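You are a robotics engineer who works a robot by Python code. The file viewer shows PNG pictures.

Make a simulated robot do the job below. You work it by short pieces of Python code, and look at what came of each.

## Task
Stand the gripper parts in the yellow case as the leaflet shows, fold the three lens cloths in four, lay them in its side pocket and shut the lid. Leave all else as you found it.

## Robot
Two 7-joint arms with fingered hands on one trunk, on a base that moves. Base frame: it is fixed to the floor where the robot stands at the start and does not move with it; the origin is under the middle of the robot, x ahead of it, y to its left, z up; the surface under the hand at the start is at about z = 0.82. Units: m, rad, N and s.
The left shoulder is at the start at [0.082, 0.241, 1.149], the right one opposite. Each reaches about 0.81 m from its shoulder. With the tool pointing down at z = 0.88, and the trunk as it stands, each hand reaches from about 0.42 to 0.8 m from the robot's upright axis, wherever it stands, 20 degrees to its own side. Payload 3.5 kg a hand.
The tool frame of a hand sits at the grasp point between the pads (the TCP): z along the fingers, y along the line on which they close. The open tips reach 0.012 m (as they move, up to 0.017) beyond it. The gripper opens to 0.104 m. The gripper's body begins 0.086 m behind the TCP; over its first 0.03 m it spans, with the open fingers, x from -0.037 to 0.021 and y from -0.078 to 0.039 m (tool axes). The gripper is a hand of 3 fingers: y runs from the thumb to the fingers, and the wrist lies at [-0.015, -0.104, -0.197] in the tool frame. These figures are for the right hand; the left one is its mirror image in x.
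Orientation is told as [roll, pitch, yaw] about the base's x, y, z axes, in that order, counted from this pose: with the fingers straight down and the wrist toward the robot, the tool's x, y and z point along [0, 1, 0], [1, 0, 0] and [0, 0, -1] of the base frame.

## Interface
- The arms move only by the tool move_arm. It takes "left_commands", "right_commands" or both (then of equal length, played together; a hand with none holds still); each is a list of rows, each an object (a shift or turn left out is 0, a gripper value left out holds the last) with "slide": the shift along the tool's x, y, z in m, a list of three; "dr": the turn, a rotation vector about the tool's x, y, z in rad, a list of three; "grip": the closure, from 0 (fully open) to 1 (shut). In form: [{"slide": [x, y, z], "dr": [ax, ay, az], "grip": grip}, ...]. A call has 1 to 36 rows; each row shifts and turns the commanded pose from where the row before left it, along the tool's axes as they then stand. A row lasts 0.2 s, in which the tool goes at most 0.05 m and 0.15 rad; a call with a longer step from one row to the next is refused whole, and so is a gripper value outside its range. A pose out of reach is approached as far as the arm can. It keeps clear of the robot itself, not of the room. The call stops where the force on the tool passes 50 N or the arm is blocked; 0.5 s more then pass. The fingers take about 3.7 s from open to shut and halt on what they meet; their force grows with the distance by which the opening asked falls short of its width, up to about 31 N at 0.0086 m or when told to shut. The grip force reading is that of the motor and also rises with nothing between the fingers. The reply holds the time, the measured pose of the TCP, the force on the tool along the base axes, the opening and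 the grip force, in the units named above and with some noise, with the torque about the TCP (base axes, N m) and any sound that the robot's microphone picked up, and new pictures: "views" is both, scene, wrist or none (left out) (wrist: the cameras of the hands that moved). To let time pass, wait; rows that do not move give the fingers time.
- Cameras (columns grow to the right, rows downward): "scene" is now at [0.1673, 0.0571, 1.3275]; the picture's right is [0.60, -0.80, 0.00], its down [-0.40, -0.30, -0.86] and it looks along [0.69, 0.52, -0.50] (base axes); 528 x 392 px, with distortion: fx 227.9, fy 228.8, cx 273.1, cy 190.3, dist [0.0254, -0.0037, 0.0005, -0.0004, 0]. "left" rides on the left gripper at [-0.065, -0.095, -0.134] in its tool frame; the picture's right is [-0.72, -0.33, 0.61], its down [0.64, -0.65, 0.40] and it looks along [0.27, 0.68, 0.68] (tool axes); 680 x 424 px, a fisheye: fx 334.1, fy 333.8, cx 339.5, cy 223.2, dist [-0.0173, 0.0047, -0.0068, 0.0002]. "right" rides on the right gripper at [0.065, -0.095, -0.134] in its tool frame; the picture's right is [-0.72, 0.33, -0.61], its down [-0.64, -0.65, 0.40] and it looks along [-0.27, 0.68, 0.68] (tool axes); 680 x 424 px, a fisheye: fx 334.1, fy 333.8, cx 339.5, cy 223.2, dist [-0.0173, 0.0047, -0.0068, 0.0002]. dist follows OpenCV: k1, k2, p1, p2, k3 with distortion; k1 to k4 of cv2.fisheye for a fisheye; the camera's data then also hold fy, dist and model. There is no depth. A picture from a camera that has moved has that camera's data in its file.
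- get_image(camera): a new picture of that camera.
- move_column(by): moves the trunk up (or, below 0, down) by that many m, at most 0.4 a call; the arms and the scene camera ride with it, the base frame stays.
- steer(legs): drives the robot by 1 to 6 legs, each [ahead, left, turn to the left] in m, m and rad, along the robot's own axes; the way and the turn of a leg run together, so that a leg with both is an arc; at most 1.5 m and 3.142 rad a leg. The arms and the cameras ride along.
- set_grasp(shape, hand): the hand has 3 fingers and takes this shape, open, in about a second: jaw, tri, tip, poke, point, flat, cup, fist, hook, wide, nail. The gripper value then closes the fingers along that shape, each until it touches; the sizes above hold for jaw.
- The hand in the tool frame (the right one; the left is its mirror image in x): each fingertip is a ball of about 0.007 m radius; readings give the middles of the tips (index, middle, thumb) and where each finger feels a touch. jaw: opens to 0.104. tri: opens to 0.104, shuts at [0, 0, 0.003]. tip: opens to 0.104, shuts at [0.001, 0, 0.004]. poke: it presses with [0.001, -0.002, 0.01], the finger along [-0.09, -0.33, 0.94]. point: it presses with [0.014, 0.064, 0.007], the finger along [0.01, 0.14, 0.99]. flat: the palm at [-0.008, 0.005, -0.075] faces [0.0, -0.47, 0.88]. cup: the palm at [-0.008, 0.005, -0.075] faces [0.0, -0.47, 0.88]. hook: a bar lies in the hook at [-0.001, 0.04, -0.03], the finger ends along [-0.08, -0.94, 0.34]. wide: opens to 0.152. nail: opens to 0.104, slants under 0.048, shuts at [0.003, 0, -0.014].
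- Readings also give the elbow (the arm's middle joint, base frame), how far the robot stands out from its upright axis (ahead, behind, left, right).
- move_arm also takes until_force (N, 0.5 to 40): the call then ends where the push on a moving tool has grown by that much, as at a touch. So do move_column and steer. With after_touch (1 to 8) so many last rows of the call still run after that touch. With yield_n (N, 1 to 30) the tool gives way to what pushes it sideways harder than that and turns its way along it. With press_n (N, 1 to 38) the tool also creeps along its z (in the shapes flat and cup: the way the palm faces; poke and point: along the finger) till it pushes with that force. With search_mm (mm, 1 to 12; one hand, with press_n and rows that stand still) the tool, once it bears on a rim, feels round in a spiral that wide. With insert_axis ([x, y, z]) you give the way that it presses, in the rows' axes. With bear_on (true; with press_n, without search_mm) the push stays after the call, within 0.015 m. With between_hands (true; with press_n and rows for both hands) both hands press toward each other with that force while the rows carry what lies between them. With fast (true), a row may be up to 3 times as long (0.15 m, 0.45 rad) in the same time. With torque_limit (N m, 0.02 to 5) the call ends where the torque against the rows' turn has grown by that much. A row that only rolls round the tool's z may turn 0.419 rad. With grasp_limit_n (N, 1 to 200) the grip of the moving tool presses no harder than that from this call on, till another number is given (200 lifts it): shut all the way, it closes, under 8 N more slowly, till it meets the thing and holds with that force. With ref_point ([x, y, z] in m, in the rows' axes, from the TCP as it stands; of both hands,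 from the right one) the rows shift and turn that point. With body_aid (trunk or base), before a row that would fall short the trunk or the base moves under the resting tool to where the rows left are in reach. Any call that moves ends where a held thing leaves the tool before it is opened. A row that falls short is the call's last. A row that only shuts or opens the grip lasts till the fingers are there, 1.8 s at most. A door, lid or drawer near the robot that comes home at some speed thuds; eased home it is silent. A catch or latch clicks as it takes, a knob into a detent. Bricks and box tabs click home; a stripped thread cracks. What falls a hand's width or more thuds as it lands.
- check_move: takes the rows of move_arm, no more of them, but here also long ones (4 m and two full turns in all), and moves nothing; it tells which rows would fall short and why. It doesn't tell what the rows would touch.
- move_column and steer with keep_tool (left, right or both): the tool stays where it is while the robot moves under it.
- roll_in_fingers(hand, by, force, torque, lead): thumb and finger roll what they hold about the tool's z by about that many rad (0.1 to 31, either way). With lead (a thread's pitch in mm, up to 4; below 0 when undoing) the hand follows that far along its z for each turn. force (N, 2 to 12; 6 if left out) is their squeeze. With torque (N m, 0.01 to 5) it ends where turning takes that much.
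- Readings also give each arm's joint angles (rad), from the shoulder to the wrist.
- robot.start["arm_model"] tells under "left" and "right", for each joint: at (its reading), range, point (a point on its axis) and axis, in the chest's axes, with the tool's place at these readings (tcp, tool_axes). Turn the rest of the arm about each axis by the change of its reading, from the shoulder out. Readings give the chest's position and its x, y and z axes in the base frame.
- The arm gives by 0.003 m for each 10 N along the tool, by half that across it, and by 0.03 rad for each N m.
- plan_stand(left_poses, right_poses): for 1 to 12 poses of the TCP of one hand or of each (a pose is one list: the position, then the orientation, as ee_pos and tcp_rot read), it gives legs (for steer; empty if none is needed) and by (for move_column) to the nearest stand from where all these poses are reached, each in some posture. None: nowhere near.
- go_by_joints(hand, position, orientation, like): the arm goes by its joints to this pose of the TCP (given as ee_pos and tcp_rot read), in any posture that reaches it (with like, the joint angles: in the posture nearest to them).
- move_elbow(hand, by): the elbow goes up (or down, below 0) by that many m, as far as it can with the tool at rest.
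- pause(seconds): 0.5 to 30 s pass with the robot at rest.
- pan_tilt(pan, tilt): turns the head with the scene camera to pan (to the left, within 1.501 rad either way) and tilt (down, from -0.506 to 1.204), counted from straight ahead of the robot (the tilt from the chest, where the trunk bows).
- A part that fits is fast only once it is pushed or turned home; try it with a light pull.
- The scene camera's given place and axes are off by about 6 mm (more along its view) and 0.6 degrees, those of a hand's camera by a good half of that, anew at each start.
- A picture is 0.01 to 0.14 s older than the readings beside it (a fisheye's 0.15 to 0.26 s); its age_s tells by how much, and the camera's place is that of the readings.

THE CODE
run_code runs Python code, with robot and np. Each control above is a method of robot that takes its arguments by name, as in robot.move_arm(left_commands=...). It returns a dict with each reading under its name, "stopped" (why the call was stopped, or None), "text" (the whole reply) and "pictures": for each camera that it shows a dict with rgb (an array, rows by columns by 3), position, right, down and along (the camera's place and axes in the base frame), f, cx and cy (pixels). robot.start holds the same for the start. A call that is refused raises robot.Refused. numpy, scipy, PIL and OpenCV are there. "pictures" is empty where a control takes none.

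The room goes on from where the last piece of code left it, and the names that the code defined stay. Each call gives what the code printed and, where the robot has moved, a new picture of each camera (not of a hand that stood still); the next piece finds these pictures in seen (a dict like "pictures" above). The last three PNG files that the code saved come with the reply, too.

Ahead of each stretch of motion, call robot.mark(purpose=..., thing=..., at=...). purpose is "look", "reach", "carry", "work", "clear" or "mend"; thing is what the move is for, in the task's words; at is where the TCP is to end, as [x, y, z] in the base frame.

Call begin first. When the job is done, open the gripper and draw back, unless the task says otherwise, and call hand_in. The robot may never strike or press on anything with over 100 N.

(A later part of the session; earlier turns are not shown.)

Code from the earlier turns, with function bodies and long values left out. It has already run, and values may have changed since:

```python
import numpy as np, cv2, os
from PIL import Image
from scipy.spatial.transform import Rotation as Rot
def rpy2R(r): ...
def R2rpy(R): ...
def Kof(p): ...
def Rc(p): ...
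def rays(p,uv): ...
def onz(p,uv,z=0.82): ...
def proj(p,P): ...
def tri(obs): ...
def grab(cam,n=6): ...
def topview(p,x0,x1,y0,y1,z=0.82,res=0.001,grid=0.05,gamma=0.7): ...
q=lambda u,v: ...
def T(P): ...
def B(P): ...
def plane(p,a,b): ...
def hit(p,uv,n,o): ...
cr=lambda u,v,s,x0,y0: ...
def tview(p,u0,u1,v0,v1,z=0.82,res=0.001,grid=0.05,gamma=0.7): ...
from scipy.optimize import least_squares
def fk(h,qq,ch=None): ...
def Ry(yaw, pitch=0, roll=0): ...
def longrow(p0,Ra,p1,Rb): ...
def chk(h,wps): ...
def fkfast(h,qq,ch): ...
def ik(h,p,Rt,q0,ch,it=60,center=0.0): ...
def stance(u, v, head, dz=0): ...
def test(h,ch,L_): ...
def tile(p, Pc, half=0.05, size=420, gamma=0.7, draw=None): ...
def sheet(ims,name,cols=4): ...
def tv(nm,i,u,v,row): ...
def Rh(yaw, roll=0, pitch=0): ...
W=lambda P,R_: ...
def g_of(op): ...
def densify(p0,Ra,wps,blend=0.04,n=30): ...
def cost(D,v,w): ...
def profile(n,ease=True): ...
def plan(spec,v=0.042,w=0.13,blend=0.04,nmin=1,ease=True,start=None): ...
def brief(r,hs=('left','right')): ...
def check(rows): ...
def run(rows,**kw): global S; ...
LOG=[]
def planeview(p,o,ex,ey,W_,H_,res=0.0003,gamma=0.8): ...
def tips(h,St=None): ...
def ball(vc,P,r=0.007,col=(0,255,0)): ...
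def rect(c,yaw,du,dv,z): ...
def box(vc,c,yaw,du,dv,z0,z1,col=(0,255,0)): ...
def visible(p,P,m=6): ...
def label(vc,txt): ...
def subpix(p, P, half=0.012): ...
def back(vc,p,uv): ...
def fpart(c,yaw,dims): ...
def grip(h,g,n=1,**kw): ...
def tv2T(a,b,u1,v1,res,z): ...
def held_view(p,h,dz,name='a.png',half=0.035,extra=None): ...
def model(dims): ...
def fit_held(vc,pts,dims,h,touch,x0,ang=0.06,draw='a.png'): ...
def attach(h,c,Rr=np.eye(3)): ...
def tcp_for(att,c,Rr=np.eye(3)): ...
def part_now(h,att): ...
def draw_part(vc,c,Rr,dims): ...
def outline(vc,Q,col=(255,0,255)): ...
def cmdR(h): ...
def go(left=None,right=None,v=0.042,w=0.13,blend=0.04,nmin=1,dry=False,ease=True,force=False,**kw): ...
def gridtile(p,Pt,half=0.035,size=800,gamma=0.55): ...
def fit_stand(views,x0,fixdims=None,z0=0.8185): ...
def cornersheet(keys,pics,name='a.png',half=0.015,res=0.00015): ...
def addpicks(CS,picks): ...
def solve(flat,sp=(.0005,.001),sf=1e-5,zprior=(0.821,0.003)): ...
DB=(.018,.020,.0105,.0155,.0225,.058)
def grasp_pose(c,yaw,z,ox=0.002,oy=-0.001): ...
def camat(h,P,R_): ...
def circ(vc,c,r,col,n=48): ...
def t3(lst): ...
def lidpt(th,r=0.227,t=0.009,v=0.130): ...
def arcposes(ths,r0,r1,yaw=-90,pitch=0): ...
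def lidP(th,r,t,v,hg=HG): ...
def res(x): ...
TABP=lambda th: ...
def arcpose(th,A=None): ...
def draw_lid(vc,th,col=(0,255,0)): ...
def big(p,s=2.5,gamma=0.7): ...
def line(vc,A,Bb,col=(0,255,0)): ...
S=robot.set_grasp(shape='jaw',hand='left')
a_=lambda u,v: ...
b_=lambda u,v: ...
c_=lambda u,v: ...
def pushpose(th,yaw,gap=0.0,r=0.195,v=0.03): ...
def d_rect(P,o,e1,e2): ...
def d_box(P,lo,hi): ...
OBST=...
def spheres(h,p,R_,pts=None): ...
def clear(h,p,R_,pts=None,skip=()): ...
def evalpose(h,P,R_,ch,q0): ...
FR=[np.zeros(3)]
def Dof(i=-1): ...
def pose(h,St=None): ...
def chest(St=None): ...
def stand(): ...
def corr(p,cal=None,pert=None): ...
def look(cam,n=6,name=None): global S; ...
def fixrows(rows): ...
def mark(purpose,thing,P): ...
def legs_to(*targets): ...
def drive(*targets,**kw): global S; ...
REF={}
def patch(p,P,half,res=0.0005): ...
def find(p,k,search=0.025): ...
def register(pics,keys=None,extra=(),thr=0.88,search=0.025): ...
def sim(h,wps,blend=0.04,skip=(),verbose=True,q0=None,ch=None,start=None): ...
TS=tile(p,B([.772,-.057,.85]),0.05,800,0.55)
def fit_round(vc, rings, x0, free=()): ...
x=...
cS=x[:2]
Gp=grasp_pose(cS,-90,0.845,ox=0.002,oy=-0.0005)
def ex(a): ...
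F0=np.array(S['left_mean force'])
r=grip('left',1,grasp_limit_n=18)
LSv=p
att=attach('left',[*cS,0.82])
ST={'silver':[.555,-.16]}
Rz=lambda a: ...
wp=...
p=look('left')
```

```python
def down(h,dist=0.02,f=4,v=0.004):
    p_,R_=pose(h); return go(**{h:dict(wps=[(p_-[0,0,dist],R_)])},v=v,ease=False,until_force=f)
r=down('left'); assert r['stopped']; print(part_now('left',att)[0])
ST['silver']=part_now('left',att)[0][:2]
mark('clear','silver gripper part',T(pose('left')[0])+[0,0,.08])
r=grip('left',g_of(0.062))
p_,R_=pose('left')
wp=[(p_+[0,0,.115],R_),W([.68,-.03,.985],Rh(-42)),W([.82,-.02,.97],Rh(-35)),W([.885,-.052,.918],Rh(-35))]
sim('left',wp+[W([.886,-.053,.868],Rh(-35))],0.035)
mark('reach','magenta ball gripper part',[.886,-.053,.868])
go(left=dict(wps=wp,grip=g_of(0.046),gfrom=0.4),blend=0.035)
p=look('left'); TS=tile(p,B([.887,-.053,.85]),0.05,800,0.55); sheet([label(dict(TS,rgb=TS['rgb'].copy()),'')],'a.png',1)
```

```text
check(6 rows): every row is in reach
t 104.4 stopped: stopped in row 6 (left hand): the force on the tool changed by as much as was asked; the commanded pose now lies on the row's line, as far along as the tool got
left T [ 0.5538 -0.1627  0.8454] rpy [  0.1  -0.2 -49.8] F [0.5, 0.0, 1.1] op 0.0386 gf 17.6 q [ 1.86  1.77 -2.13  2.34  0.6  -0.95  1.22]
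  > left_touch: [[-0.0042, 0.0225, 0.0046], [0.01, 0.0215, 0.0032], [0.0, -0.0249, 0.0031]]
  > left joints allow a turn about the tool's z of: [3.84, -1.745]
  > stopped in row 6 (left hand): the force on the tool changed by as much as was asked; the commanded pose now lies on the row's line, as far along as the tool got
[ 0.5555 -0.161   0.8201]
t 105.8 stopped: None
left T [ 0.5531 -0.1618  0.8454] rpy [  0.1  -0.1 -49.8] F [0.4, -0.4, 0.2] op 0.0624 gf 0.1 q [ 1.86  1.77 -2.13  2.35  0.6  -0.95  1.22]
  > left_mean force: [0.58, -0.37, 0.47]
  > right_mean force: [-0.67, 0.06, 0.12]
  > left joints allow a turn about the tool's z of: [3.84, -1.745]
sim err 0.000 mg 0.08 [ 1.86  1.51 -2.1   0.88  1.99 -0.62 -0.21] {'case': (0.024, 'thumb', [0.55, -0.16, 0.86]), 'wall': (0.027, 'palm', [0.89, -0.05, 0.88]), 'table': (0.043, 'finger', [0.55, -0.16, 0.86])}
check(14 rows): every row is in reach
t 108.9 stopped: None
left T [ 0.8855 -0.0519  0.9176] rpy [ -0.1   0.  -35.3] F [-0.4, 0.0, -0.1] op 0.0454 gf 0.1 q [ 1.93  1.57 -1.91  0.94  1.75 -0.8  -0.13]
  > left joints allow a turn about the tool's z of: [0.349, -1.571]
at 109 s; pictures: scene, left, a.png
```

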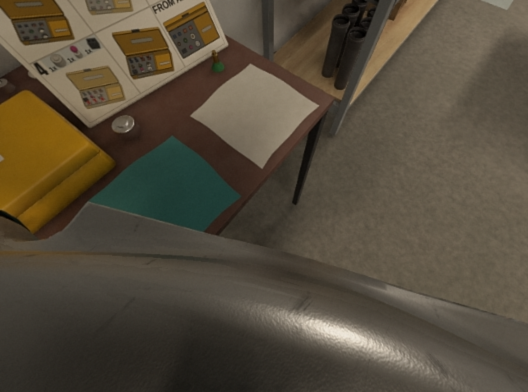

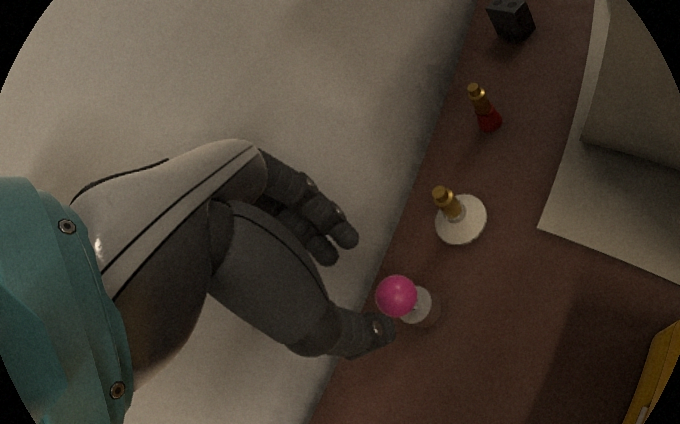

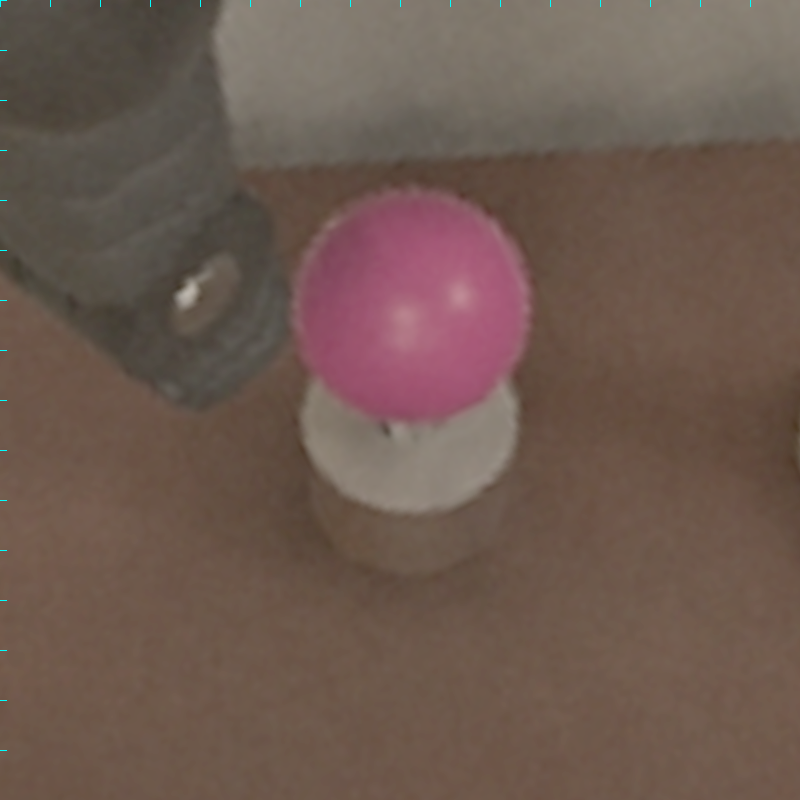

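```python
LM=p
x=fit_round(TS,[(.014,.842,[(300,425),(519,425),(410,513),(330,483),(490,483)]),(.014,.82,[(410,574),(340,548),(478,548)])],[.887,-.053],free=(('r',[0,1]),('z',0)))
cM=x[:2]; print([T(onz(TS,(412,305),z)) for z in(.862,.866,.870)])
TW=tile(p,B([.884,-.128,.845]),0.04,600,0.5); TR_=tile(p,B([.885,-.2285,.845]),0.04,600,0.5); TK=tile(p,B([.88,-.37,.84]),0.05,600,0.4)
TOr=[tile(corr(pp),B([.882,-.485,.848]),0.05,600,0.45) for pp in(LOG[-4],LSv)]
sheet([label(dict(t,rgb=t['rgb'].copy()),'') for t in[TW,TR_,TK]+TOr],'a.png',3); print([l['name'] for l in LOG[-5:]],LSv['name'])
```

```text
[ 0.8912 -0.0546  0.0144  0.8384] res mm [ 0.   0.  -0.  -0.   0.   0.2 -0.1 -0.1]
[array([ 0.8932, -0.0549,  0.862 ]), array([ 0.8907, -0.0547,  0.866 ]), array([ 0.8881, -0.0545,  0.87  ])]
['r34', 'l35', 'l36', 'l37', 'l38'] l36
at 109 s; pictures: a.png
```

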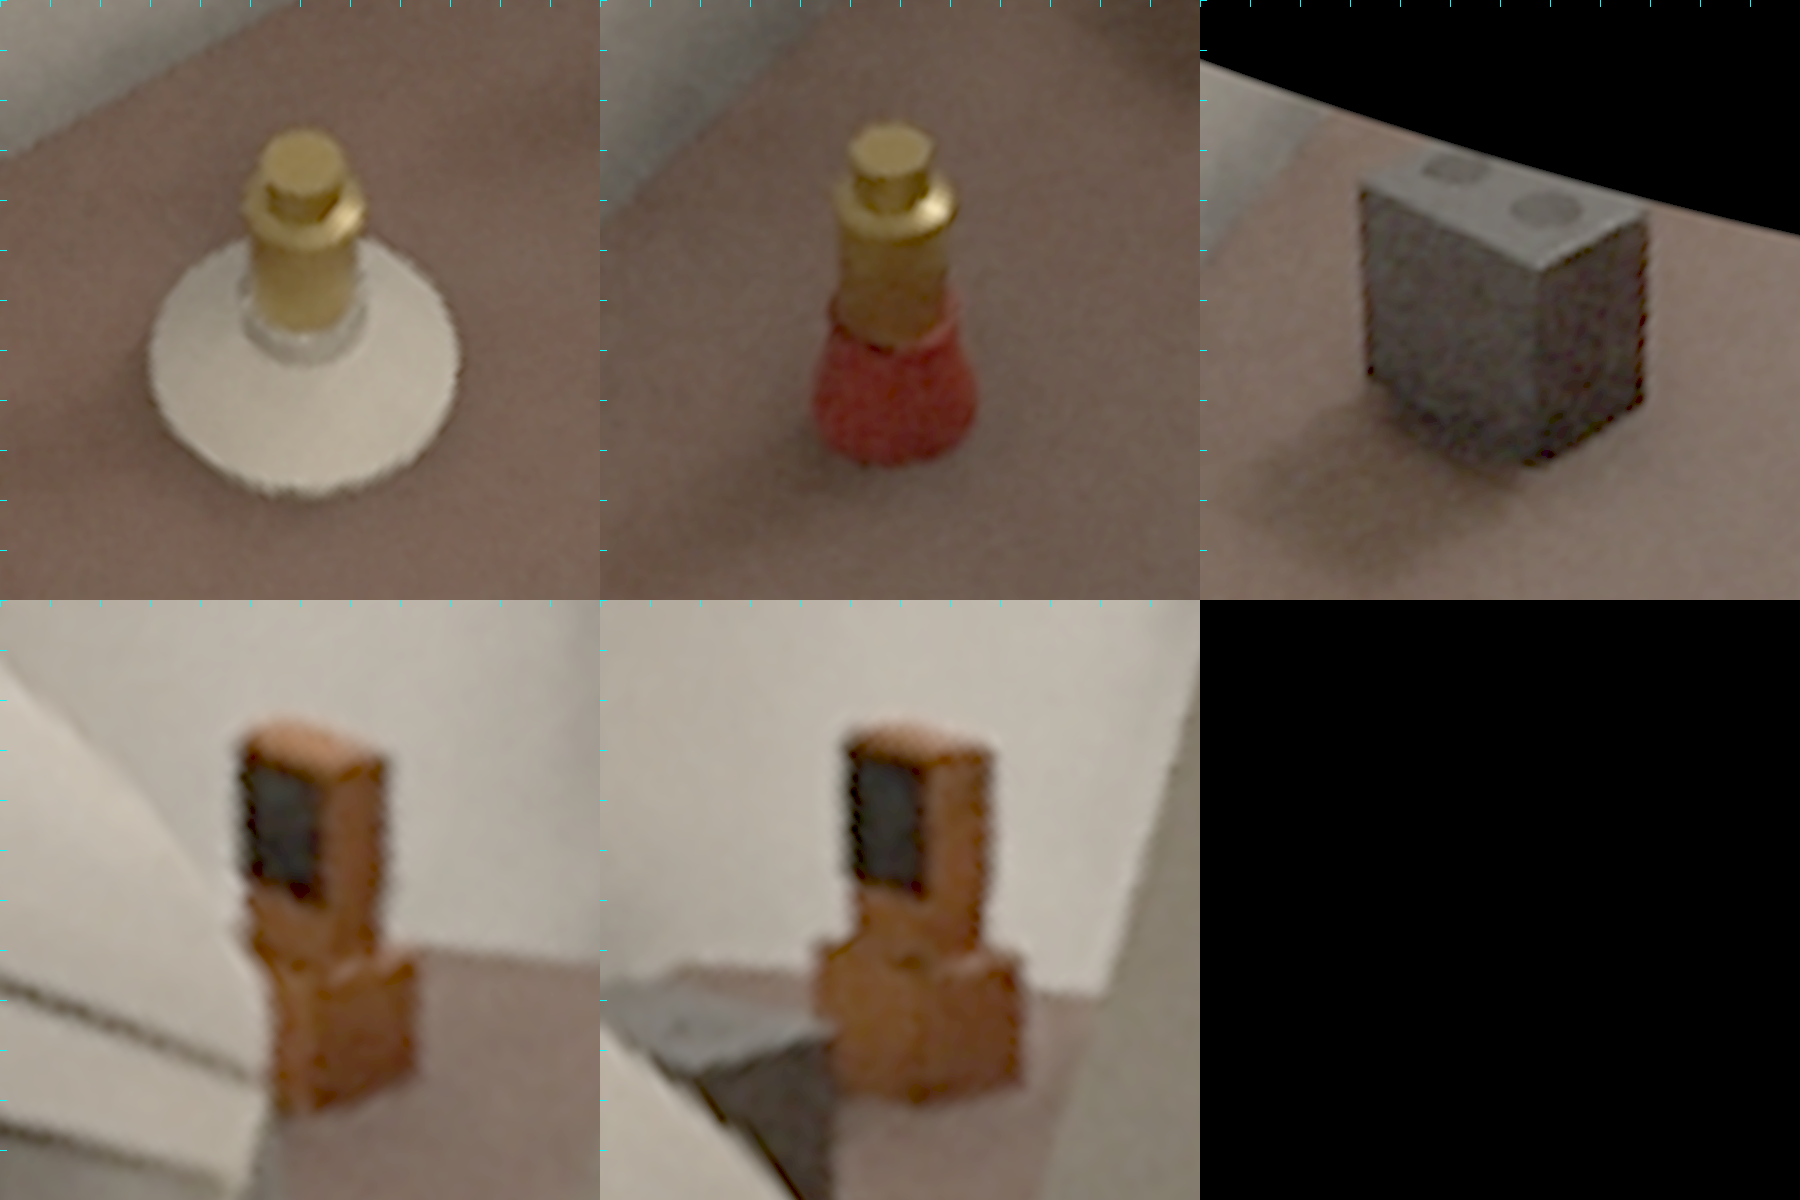

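```python
xw=fit_round(TW,[(.021,.821,[(149,358),(460,358),(305,497),(195,455),(415,455)]),(0,.868,[(303,162)]),(.0075,.859,[(245,207),(365,207),(305,252)])],[.885,-.13],free=(('r',0),('z',1),('z',2),('r',2)))
xr=fit_round(TR_,[(.011,.821,[(212,405),(380,405),(295,467)]),(0,.868,[(291,153)]),(.0075,.859,[(234,203),(357,203),(295,241)])],[.885,-.23],free=(('r',0),('z',1),('z',2),('r',2)))
print('black',[T(onz(TK,uv,.82)) for uv in((168,377),(335,470),(445,403))]); 
for z in(.856,.86): print([T(onz(TK,uv,z)) for uv in((160,180),(338,268),(450,213))])
DO=(.023,.029,.011,.023,.0225,.059)
for y0,pts in((-130,dict(b_fr=(320,508),b_br=(424,485),m_fl=(212,347),m_br=(422,358),t4=(245,140),t3=(332,162),t2=(394,150))),):
    xo=fit_stand([(TOr[1],pts,5),(TOr[0],dict(b_fr=(312,515),b_br=(420,475),m_br=(418,358),t4=(238,142),t3=(328,178),t2=(388,158)),5)],[.885,-.485,y0],fixdims=DO,z0=.82)
Gp=grasp_pose(cM,-35,0.8675,ox=0.002,oy=-0.0005)
mark('reach','magenta ball gripper part',T(Gp[0]))
go(left=dict(wps=[(Gp[0]+[0,0,.025],Gp[1]),Gp]),v=0.02)
p=look('left')
def ex(a):
    ball(a,B([*cM,.865]),.014,(255,0,0))
    for t in tips('left'): ball(a,t)
hv=held_view(p,'left',0.01,extra=ex,half=0.045)
```

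```text
[ 0.8884 -0.1321  0.0226  0.867   0.8585  0.0078] res mm [ 0.   0.1  0.3 -0.2 -0.1  0.1  0.2 -0.   0.   0. ]
[ 0.8874 -0.2312  0.0119  0.8675  0.8597  0.008 ] res mm [-0.1  0.1 -0.   0.4  0.2 -0.1  0.1 -0. ]
black [array([ 0.9038, -0.3692,  0.82  ]), array([ 0.8679, -0.3522,  0.82  ]), array([ 0.8561, -0.3767,  0.82  ])]
[array([ 0.906 , -0.3742,  0.856 ]), array([ 0.8691, -0.3564,  0.856 ]), array([ 0.857 , -0.3788,  0.856 ])]
[array([ 0.9033, -0.3675,  0.86  ]), array([ 0.8671, -0.35  ,  0.86  ]), array([ 0.8552, -0.372 ,  0.86  ])]
[   0.8762   -0.4741 -121.7544] res 3.5
check(3 rows): every row is in reach
t 110.4 stopped: None
left T [ 0.8904 -0.0562  0.8671] rpy [ -0.1   0.  -34.8] F [0.3, -0.1, 0.4] op 0.0454 gf 0.1 q [ 1.75  1.49 -2.    0.83  2.01 -0.63 -0.23]
  > left joints allow a turn about the tool's z of: [0.0, 0.0]
at 111 s; pictures: scene, left, a.png
```

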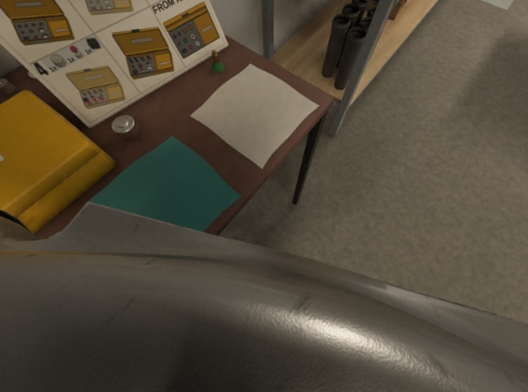

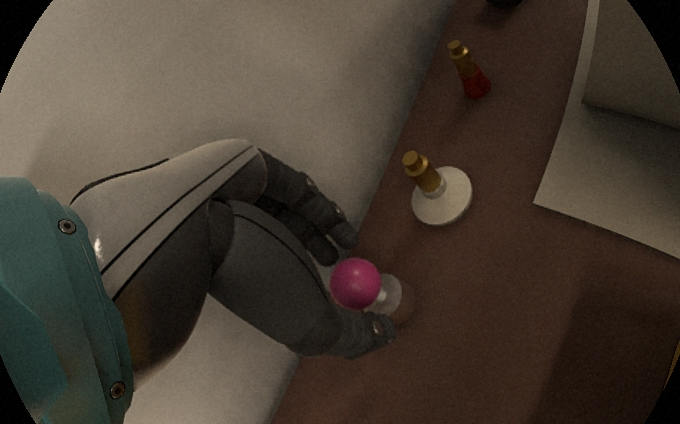

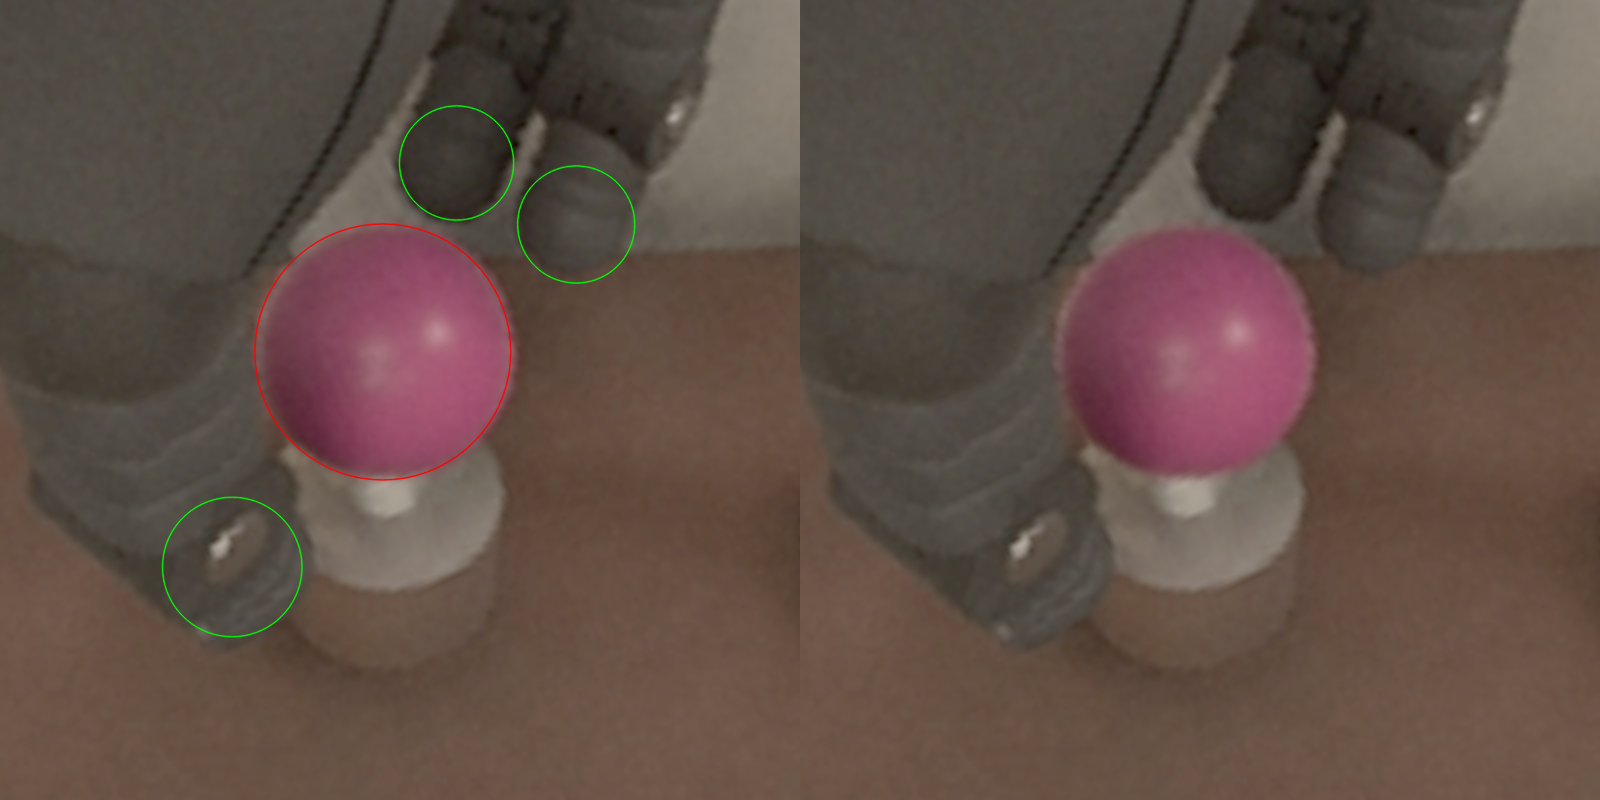

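```python
r=grip('left',1,grasp_limit_n=12); assert 0.015<r['left_opening']<0.032
att=attach('left',[*cM,0.82]); ST['mag']=[.545,-.24]
wp=[tcp_for(att,[.885,-.05,.90]),tcp_for(att,[.80,-.02,.94]),tcp_for(att,[.66,-.04,.945],Rz(-5)),tcp_for(att,[.55,-.225,.92],Rz(-10)),tcp_for(att,[*ST['mag'],.830],Rz(-10))]
sim('left',wp,0.035)
mark('carry','magenta ball gripper part, set in front while the lid is down',T(tcp_for(att,[*ST['mag'],.82],Rz(-10))[0]))
go(left=dict(wps=wp),v=0.04,blend=0.035)
p=look('left')
def ex(a):
    c=part_now('left',att)[0]; ball(a,B(c+[0,0,.045]),.014,(255,0,0)); circ(a,B(c),.014,(255,0,0)); circ(a,B(c+[0,0,.018]),.014,(255,0,0))
hv=held_view(p,'left',0.01,extra=ex,half=0.045)
```

```text
t 112.8 stopped: None
left T [ 0.8904 -0.0564  0.8675] rpy [ -0.1   0.  -34.8] F [0.4, 0.2, 0.2] op 0.0164 gf 10.4 q [ 1.75  1.49 -2.    0.83  2.01 -0.63 -0.23]
  > left_mean force: [0.21, 0.16, 0.03]
  > left_touch: [[-0.0024, 0.0077, -0.0015], [0.0089, 0.0093, -0.0008], [0.0021, -0.0064, -0.0035]]
  > right_mean force: [-0.42, 0.43, -0.03]
  > left joints allow a turn about the tool's z of: [0.0, 0.0]
sim err 0.000 mg 0.18 [ 1.79  1.45 -1.92  2.26  0.72 -1.16  1.42] {'leaflet': (0.044, 'cam', [0.89, -0.06, 0.88]), 'wall': (0.024, 'palm', [0.89, -0.06, 0.88])}
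check(17 rows): every row is in reach
t 116.7 stopped: None
left T [ 0.5434 -0.2418  0.8777] rpy [ -0.1   0.3 -44.7] F [0.2, 0.2, -0.4] op 0.0067 gf 11.8 q [ 1.78  1.45 -1.9   2.26  0.73 -1.17  1.42]
  > left_touch: [[-0.0018, 0.0105, -0.0145], [0.0092, 0.006, 0.0027], [-0.0002, -0.0058, -0.0001]]
  > left joints allow a turn about the tool's z of: [4.014, -1.745]
at 117 s; pictures: scene, left, a.png
```

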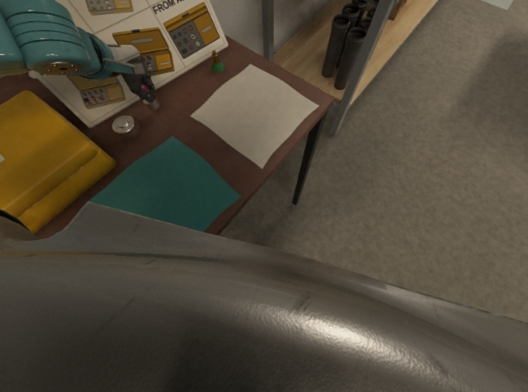

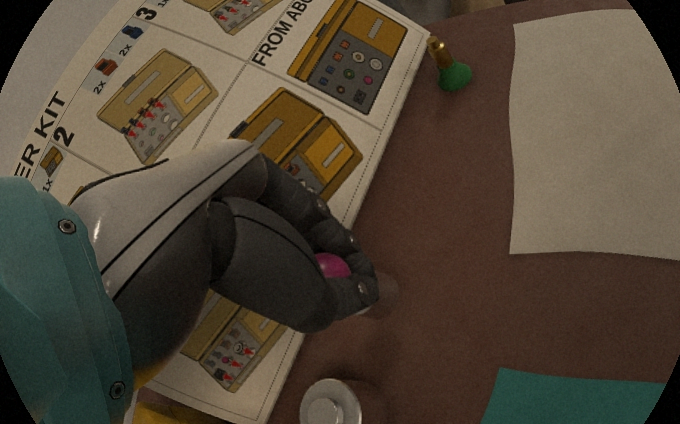

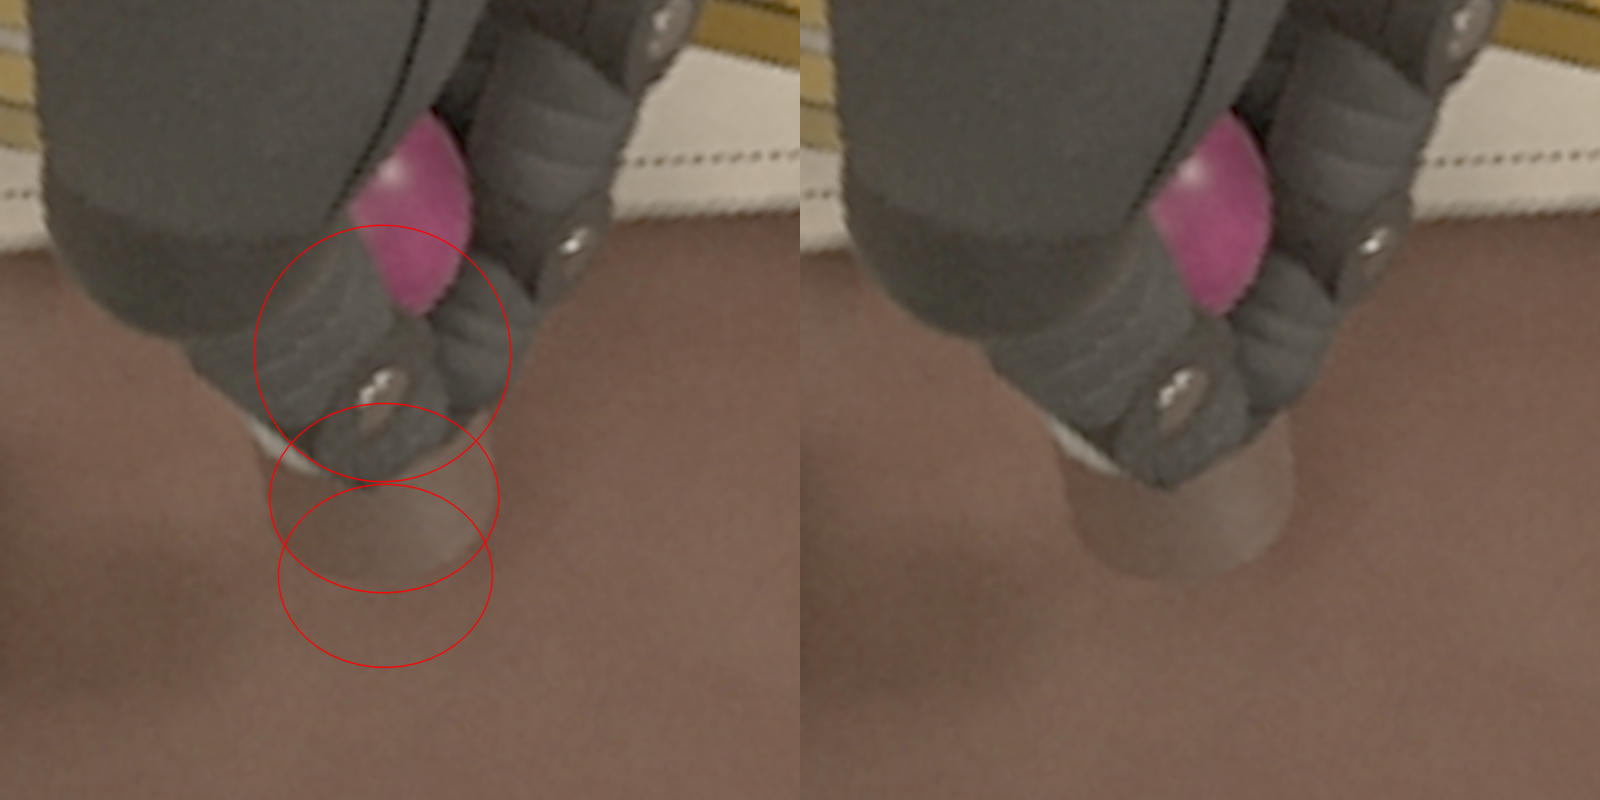

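```python
r=down('left',0.036,4,0.005); print(T(pose('left')[0]))
p=look('left'); hv=held_view(p,'left',0.01,half=0.045)
```

```text
check(8 rows): every row is in reach
t 119.1 stopped: stopped in row 8 (left hand): the held thing left the tool; the commanded pose is now the measured one
left T [ 0.5436 -0.2426  0.8429] rpy [ -0.1   0.3 -44.7] F [-0.5, 0.0, 0.7] op 0.0 gf 2.1 q [ 1.78  1.4  -2.05  2.21  0.62 -1.09  1.52]
  > left joints allow a turn about the tool's z of: [0.698, -1.745]
  > stopped in row 8 (left hand): the held thing left the tool; the commanded pose is now the measured one
[ 0.5436 -0.2426  0.8429]
at 120 s; pictures: scene, left, a.png
```

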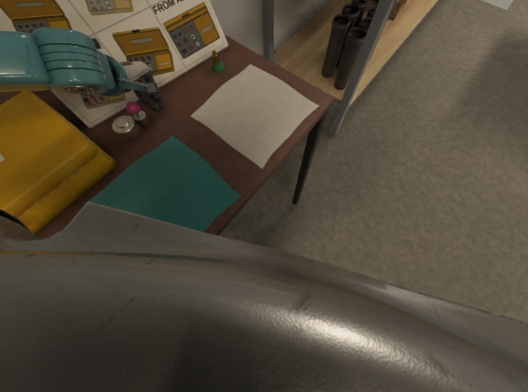

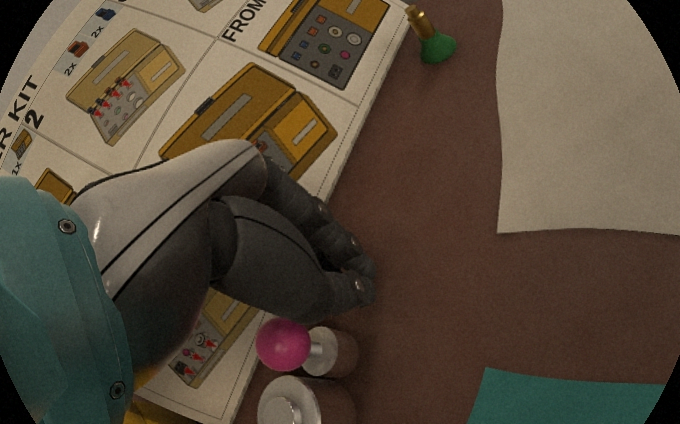

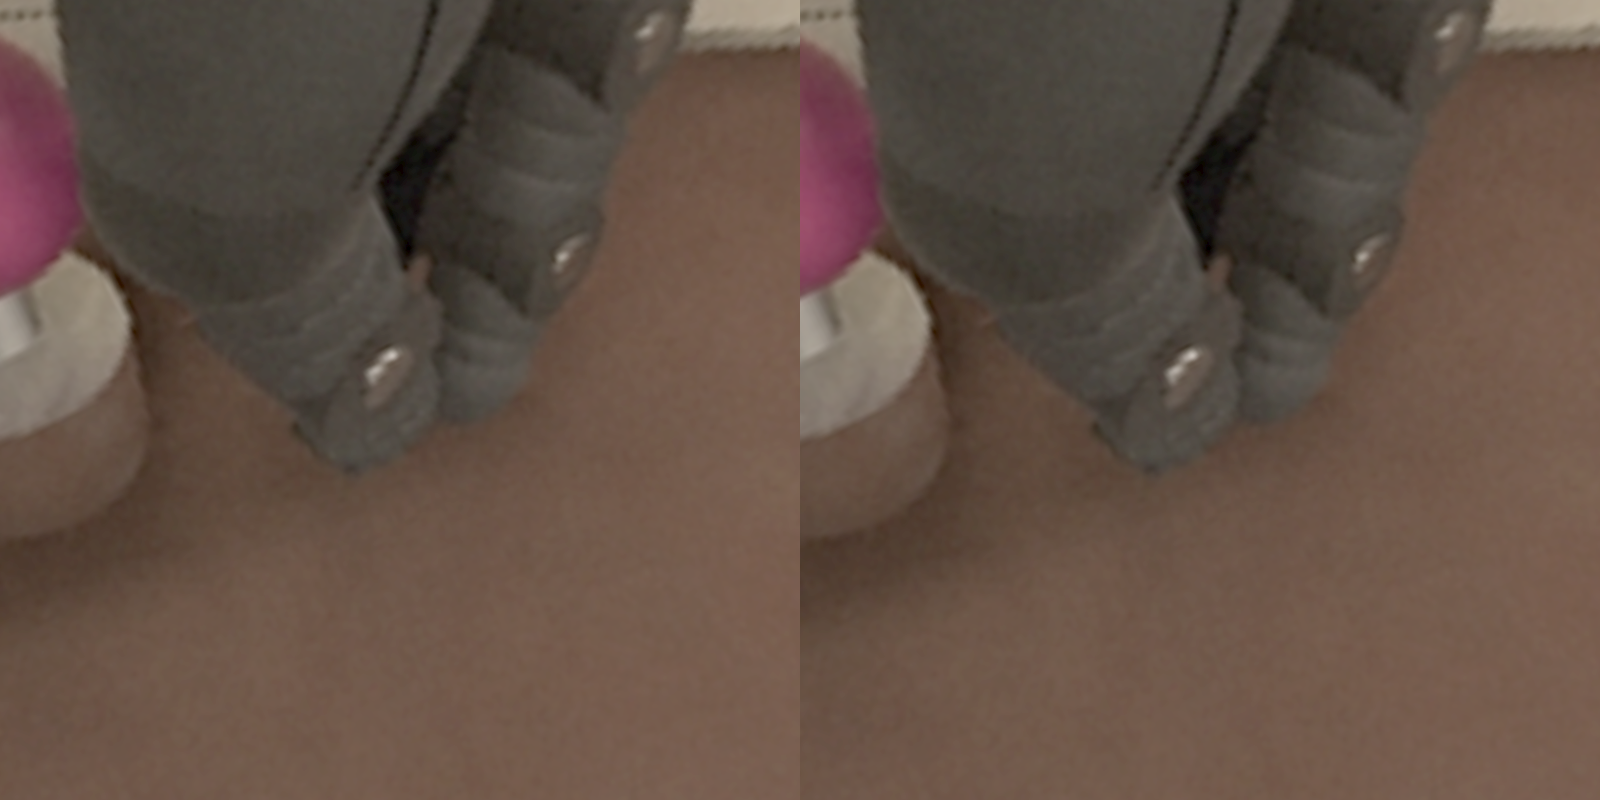

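```python
LMg=p
cW=xw[:2]; cR_=xr[:2]; qM=np.array([1.75,1.49,-2.,.83,2.01,-.63,-.23]); ch=chest()
def search(h,P,q0,yaws,rolls,pitches,ch,minc=0.012,n=6,wp_=1.5,elb=0.4):
    out=[]; sh=fkfast(h,q0,ch)[2][1]; sx=1 if h=='left' else -1
    for y in yaws:
        for ro in rolls:
            for pi in pitches:
                R_=Rh(y,ro,pi); w_=B(P)+R_@[.015*sx,-.104,-.197]
                if np.linalg.norm(w_-sh)>0.574: continue
                if clear(h,B(P),R_)[0]<minc: continue
                out.append((abs(ro)+wp_*abs(pi),y,ro,pi))
    out.sort(); k=0
    for c,y,ro,pi in out[:150]:
        qq,err,mg,cl=evalpose(h,P,Rh(y,ro,pi),ch,q0)
        if err<1e-3 and cl[0]>=minc and qq[3]>elb: print(y,ro,pi,'mg %.2f'%mg,qq.round(2),cl); k+=1
        if k>=n: break
print('white'); search('left',[*cW,.853],qM,range(-100,21,10),range(-30,31,5),range(-20,1,5),ch)
print('red'); search('left',[*cR_,.853],qM,range(-120,21,10),range(-60,46,5),range(-35,1,5),ch,n=10)
```

```text
white
-50 0 -5 mg 0.35 [ 1.54  1.29 -1.91  0.61  2.51 -0.62 -0.79] (0.018, 'cam', 'leaflet')
-60 10 0 mg 0.55 [ 1.6   1.26 -1.93  0.63  2.31 -0.65 -0.85] (0.015, 'cam', 'leaflet')
-10 -10 0 mg 0.44 [ 1.78  1.34 -2.12  0.89  1.64 -0.55  0.72] (0.014, 'wrist', 'leaflet')
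-70 15 0 mg 0.49 [ 1.58  1.28 -1.89  0.65  2.37 -0.65 -1.1 ] (0.031, 'cam', 'leaflet')
-50 0 -10 mg 0.31 [ 1.46  1.37 -1.8   0.74  2.55 -0.5  -0.85] (0.023, 'cam', 'leaflet')
-10 -15 0 mg 0.45 [ 1.75  1.36 -2.11  0.88  1.8  -0.49  0.61] (0.013, 'cam', 'leaflet')
red
-60 5 -20 mg 0.30 [ 1.22  1.17 -1.36  0.6   2.56 -0.45 -1.15] (0.013, 'forearm', 'leaflet')
-60 5 -25 mg 0.27 [ 1.03  1.18 -1.08  0.67  2.59 -0.4  -1.28] (0.016, 'cam', 'leaflet')
-50 -5 -25 mg 0.27 [ 1.02  1.17 -1.06  0.64  2.59 -0.4  -1.1 ] (0.014, 'cam', 'leaflet')
-50 0 -30 mg 0.34 [ 0.78  1.2  -0.8   0.83  2.52 -0.2  -1.14] (0.013, 'cam', 'leaflet')
-10 -40 -5 mg 0.29 [ 1.19  1.2  -1.43  0.66  2.58 -0.32 -0.06] (0.013, 'cam', 'gusset')
-60 5 -30 mg 0.27 [ 0.82  1.16 -0.74  0.7   2.59 -0.39 -1.41] (0.02, 'cam', 'leaflet')
-50 -5 -30 mg 0.27 [ 0.81  1.15 -0.74  0.69  2.59 -0.37 -1.25] (0.016, 'cam', 'leaflet')
0 -50 0 mg 0.29 [ 1.05  1.24 -1.31  0.77  2.58 -0.18  0.17] (0.02, 'cam', 'gusset')
-90 30 -15 mg 0.27 [ 1.13  1.16 -1.18  0.61  2.6  -0.54 -1.82] (0.014, 'cam', 'case')
-70 15 -25 mg 0.27 [ 0.96  1.19 -0.99  0.71  2.6  -0.39 -1.49] (0.02, 'wrist', 'leaflet')
at 120 s; pictures: none, as the robot has not moved
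```

```python
import inspect
ps=look('scene'); pl=look('left')
Image.fromarray(big(ps,3)['rgb']).save('a.png'); Image.fromarray(big(pl,2.5)['rgb']).save('b.png')
print(S['text']); print(OBST.keys()); print(ST); print(DO,DB); print(REF.keys()); print({k:v[0] for k,v in REF.items()}); print(FR[-1])
```

```text
time_s: 119.6
left_ee_pos: [0.5937, -0.0185, 0.8428]
left_tcp_rot: [-0.002, 0.005, -0.394]
left_ft_force: [-0.6, -0.2, 0.6]
left_mean force: [-0.48, 0.02, 0.79]
left_moment: [0.06, -0.04, 0.03]
left_opening: 0.0
left_grasp_force: 2.9
left_shape: jaw
left_fingertips: [[-0.006, 0.0044, 0.0038], [0.0109, 0.0029, 0.0037], [0.0005, -0.0051, 0.0026]]
left_joint angles: [1.784, 1.405, -2.046, 2.208, 0.62, -1.089, 1.518]
left_elbow: [0.49, 0.296, 1.143]
right_ee_pos: [0.1736, -0.6884, 1.0005]
right_tcp_rot: [0.0, 0.0, -0.641]
right_ft_force: [-0.3, 0.5, -0.1]
right_mean force: [-0.21, 0.42, -0.13]
right_moment: [-0.08, -0.05, -0.02]
right_opening: 0.0405
right_grasp_force: 0.1
right_shape: jaw
right_fingertips: [[0.0057, 0.0273, 0.004], [-0.0107, 0.0269, 0.004], [0.0008, -0.0281, 0.0036]]
right_joint angles: [1.806, 1.075, -1.515, 1.442, -1.716, 1.059, -2.875]
right_elbow: [-0.162, -0.502, 1.165]
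trunk travel left (down, up): [-0.25, 0.504]
robot x, y, heading: [0.0034, 0.0279, -0.775]
stands out: [0.68, 0.24, 0.6, 0.55]
chest position: [0.0485, -0.0191, 1.1562]
chest axes: [[0.7042, -0.6892, -0.1707], [0.6995, 0.7146, 0.0], [0.122, -0.1194, 0.9853]]
head pan, tilt: [0.251, 1.201]
dict_keys(['leaflet', 'gusset', 'case', 'wall', 'table', 'bench'])
{'silver': array([ 0.5555, -0.161 ]), 'mag': [0.545, -0.24]}
(0.023, 0.029, 0.011, 0.023, 0.0225, 0.059) (0.018, 0.02, 0.0105, 0.0155, 0.0225, 0.058)
dict_keys(['A', 'B', 'C', 'D', 'E', 'F', 'G', 'H', 'foot'])
{'A': array([ 0.4706, -0.2126,  0.8207]), 'B': array([ 0.4786, -0.2778,  0.8209]), 'C': array([ 0.4783, -0.5075,  0.8209]), 'D': array([0.483 , 0.0162, 0.8209]), 'E': array([0.4776, 0.0951, 0.8208]), 'F': array([ 0.2391, -0.1993,  0.821 ]), 'G': array([ 0.2464, -0.2771,  0.8209]), 'H': array([ 0.2462, -0.5067,  0.8208]), 'foot': array([ 0.8216, -0.1334,  0.823 ])}
[ 0.0013 -0.0011  0.0111]
at 120 s; pictures: a.png, b.png
```

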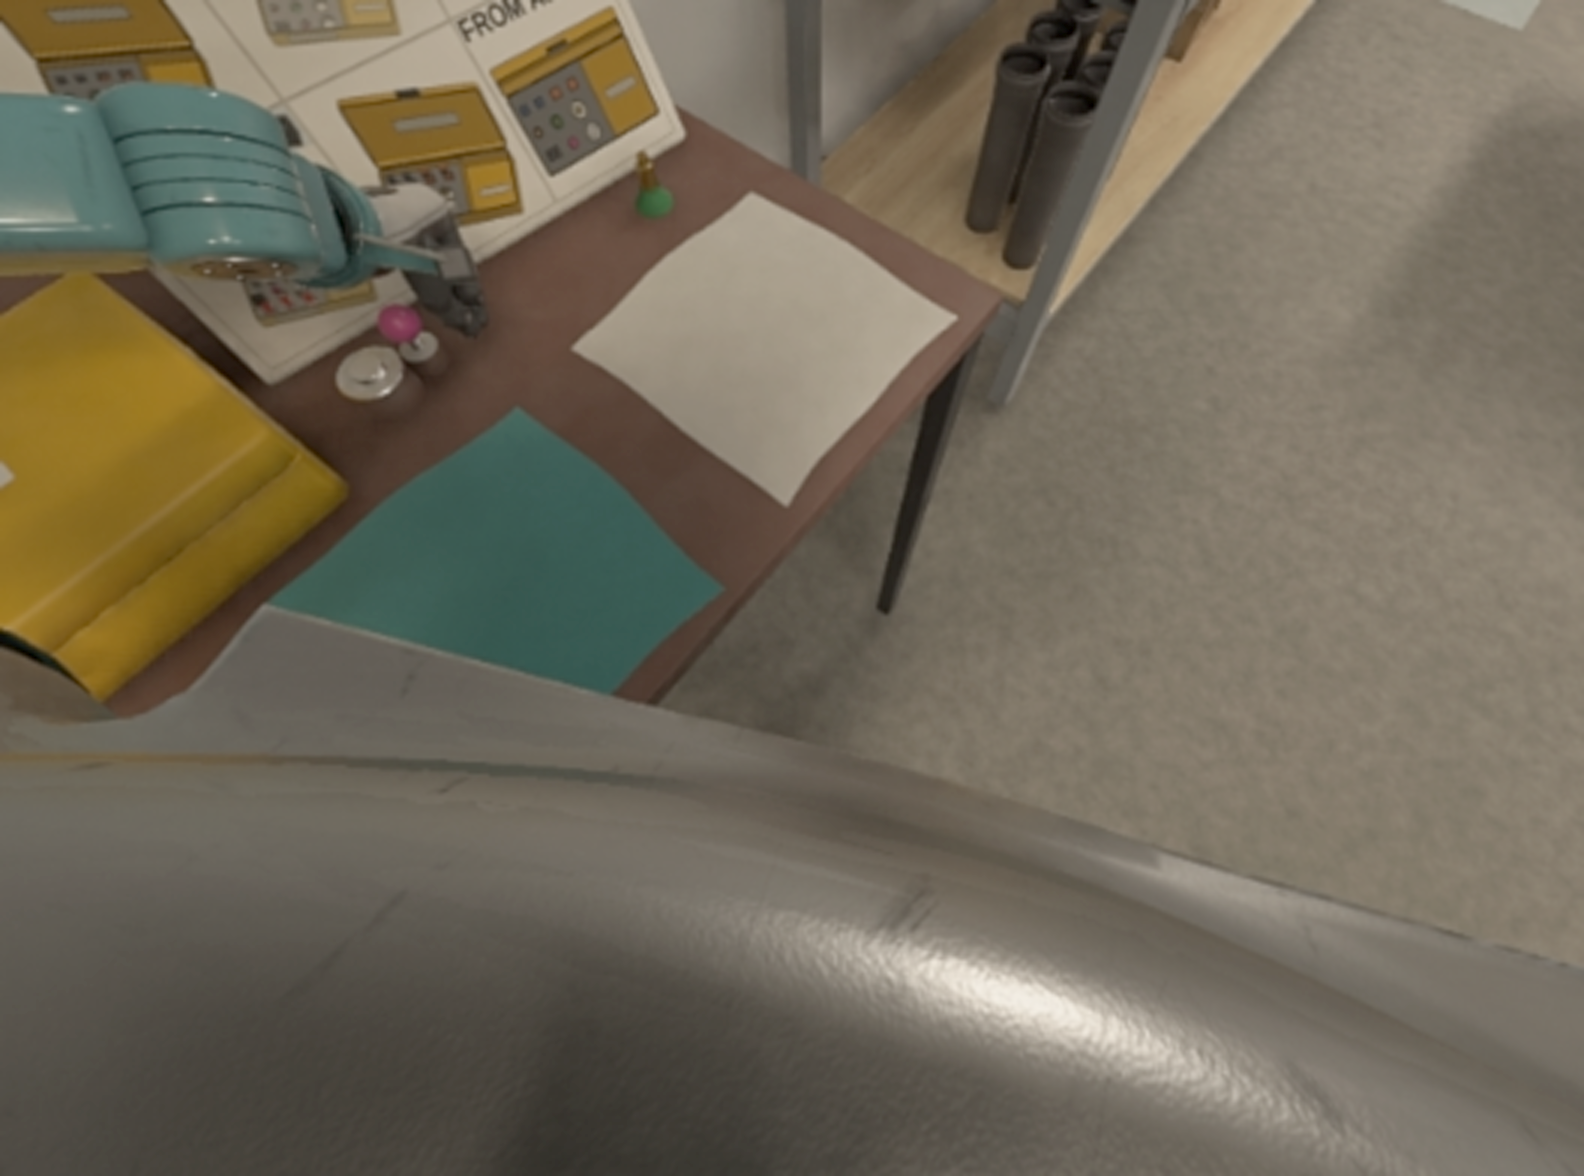

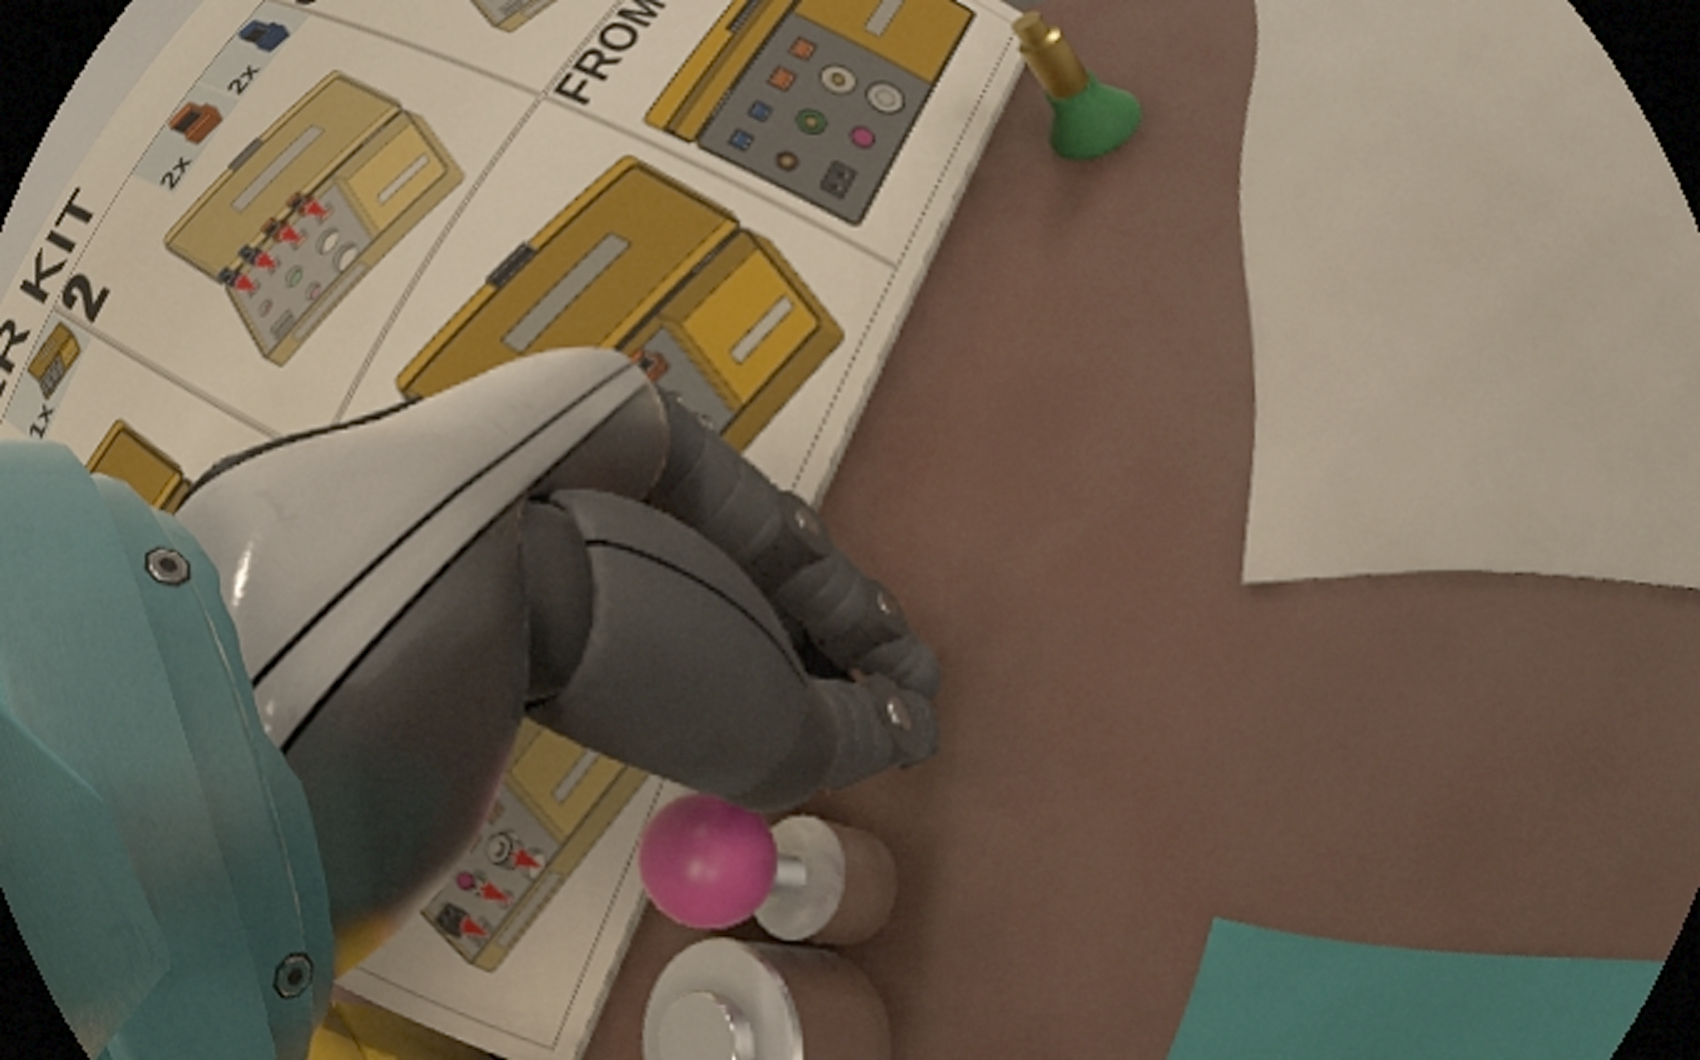

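```python
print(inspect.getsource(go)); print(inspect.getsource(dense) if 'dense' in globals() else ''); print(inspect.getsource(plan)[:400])
a=tile(pl,B([0.56,-0.2,0.845]),0.05,700); b=tile(ps,B([0.56,-0.2,0.845]),0.05,700)
sheet([label(a,'l'),label(b,'s')],'a.png',2)
print(t3([(pl,np.array([708,862])/2.5),(ps,np.array([401,324])/3)]))
print(cW,cR_,qM)
print([ (p['name'], T(p['position']).round(3).tolist()) for p in map(corr,LOG[-25:])])
```

```text
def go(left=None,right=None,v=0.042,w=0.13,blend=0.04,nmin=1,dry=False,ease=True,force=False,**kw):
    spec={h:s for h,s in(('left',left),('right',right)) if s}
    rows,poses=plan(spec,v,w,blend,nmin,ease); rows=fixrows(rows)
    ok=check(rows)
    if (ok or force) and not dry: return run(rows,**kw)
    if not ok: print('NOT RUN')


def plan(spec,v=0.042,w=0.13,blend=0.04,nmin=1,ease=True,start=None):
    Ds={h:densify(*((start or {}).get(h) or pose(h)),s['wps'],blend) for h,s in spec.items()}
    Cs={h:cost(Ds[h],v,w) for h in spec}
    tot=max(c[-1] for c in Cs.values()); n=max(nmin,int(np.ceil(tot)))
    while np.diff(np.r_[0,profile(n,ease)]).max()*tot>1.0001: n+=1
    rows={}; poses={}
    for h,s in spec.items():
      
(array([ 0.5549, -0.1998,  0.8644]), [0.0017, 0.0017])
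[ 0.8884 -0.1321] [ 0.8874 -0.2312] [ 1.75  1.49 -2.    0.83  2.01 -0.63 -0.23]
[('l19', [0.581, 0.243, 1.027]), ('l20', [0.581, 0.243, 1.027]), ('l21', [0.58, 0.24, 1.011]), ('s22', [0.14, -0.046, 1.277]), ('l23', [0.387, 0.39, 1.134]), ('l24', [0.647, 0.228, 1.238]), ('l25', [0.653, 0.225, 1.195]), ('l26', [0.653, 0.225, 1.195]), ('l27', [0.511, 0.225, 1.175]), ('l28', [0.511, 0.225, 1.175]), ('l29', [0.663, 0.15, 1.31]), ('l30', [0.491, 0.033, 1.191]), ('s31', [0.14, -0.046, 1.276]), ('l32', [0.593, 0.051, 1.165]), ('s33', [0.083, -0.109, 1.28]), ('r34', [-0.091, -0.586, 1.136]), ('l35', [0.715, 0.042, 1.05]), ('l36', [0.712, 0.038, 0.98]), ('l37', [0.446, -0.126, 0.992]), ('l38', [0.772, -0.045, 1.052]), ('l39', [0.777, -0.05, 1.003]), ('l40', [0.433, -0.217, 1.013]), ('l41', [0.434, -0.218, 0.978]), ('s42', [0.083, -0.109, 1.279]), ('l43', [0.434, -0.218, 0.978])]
at 120 s; pictures: a.png
```

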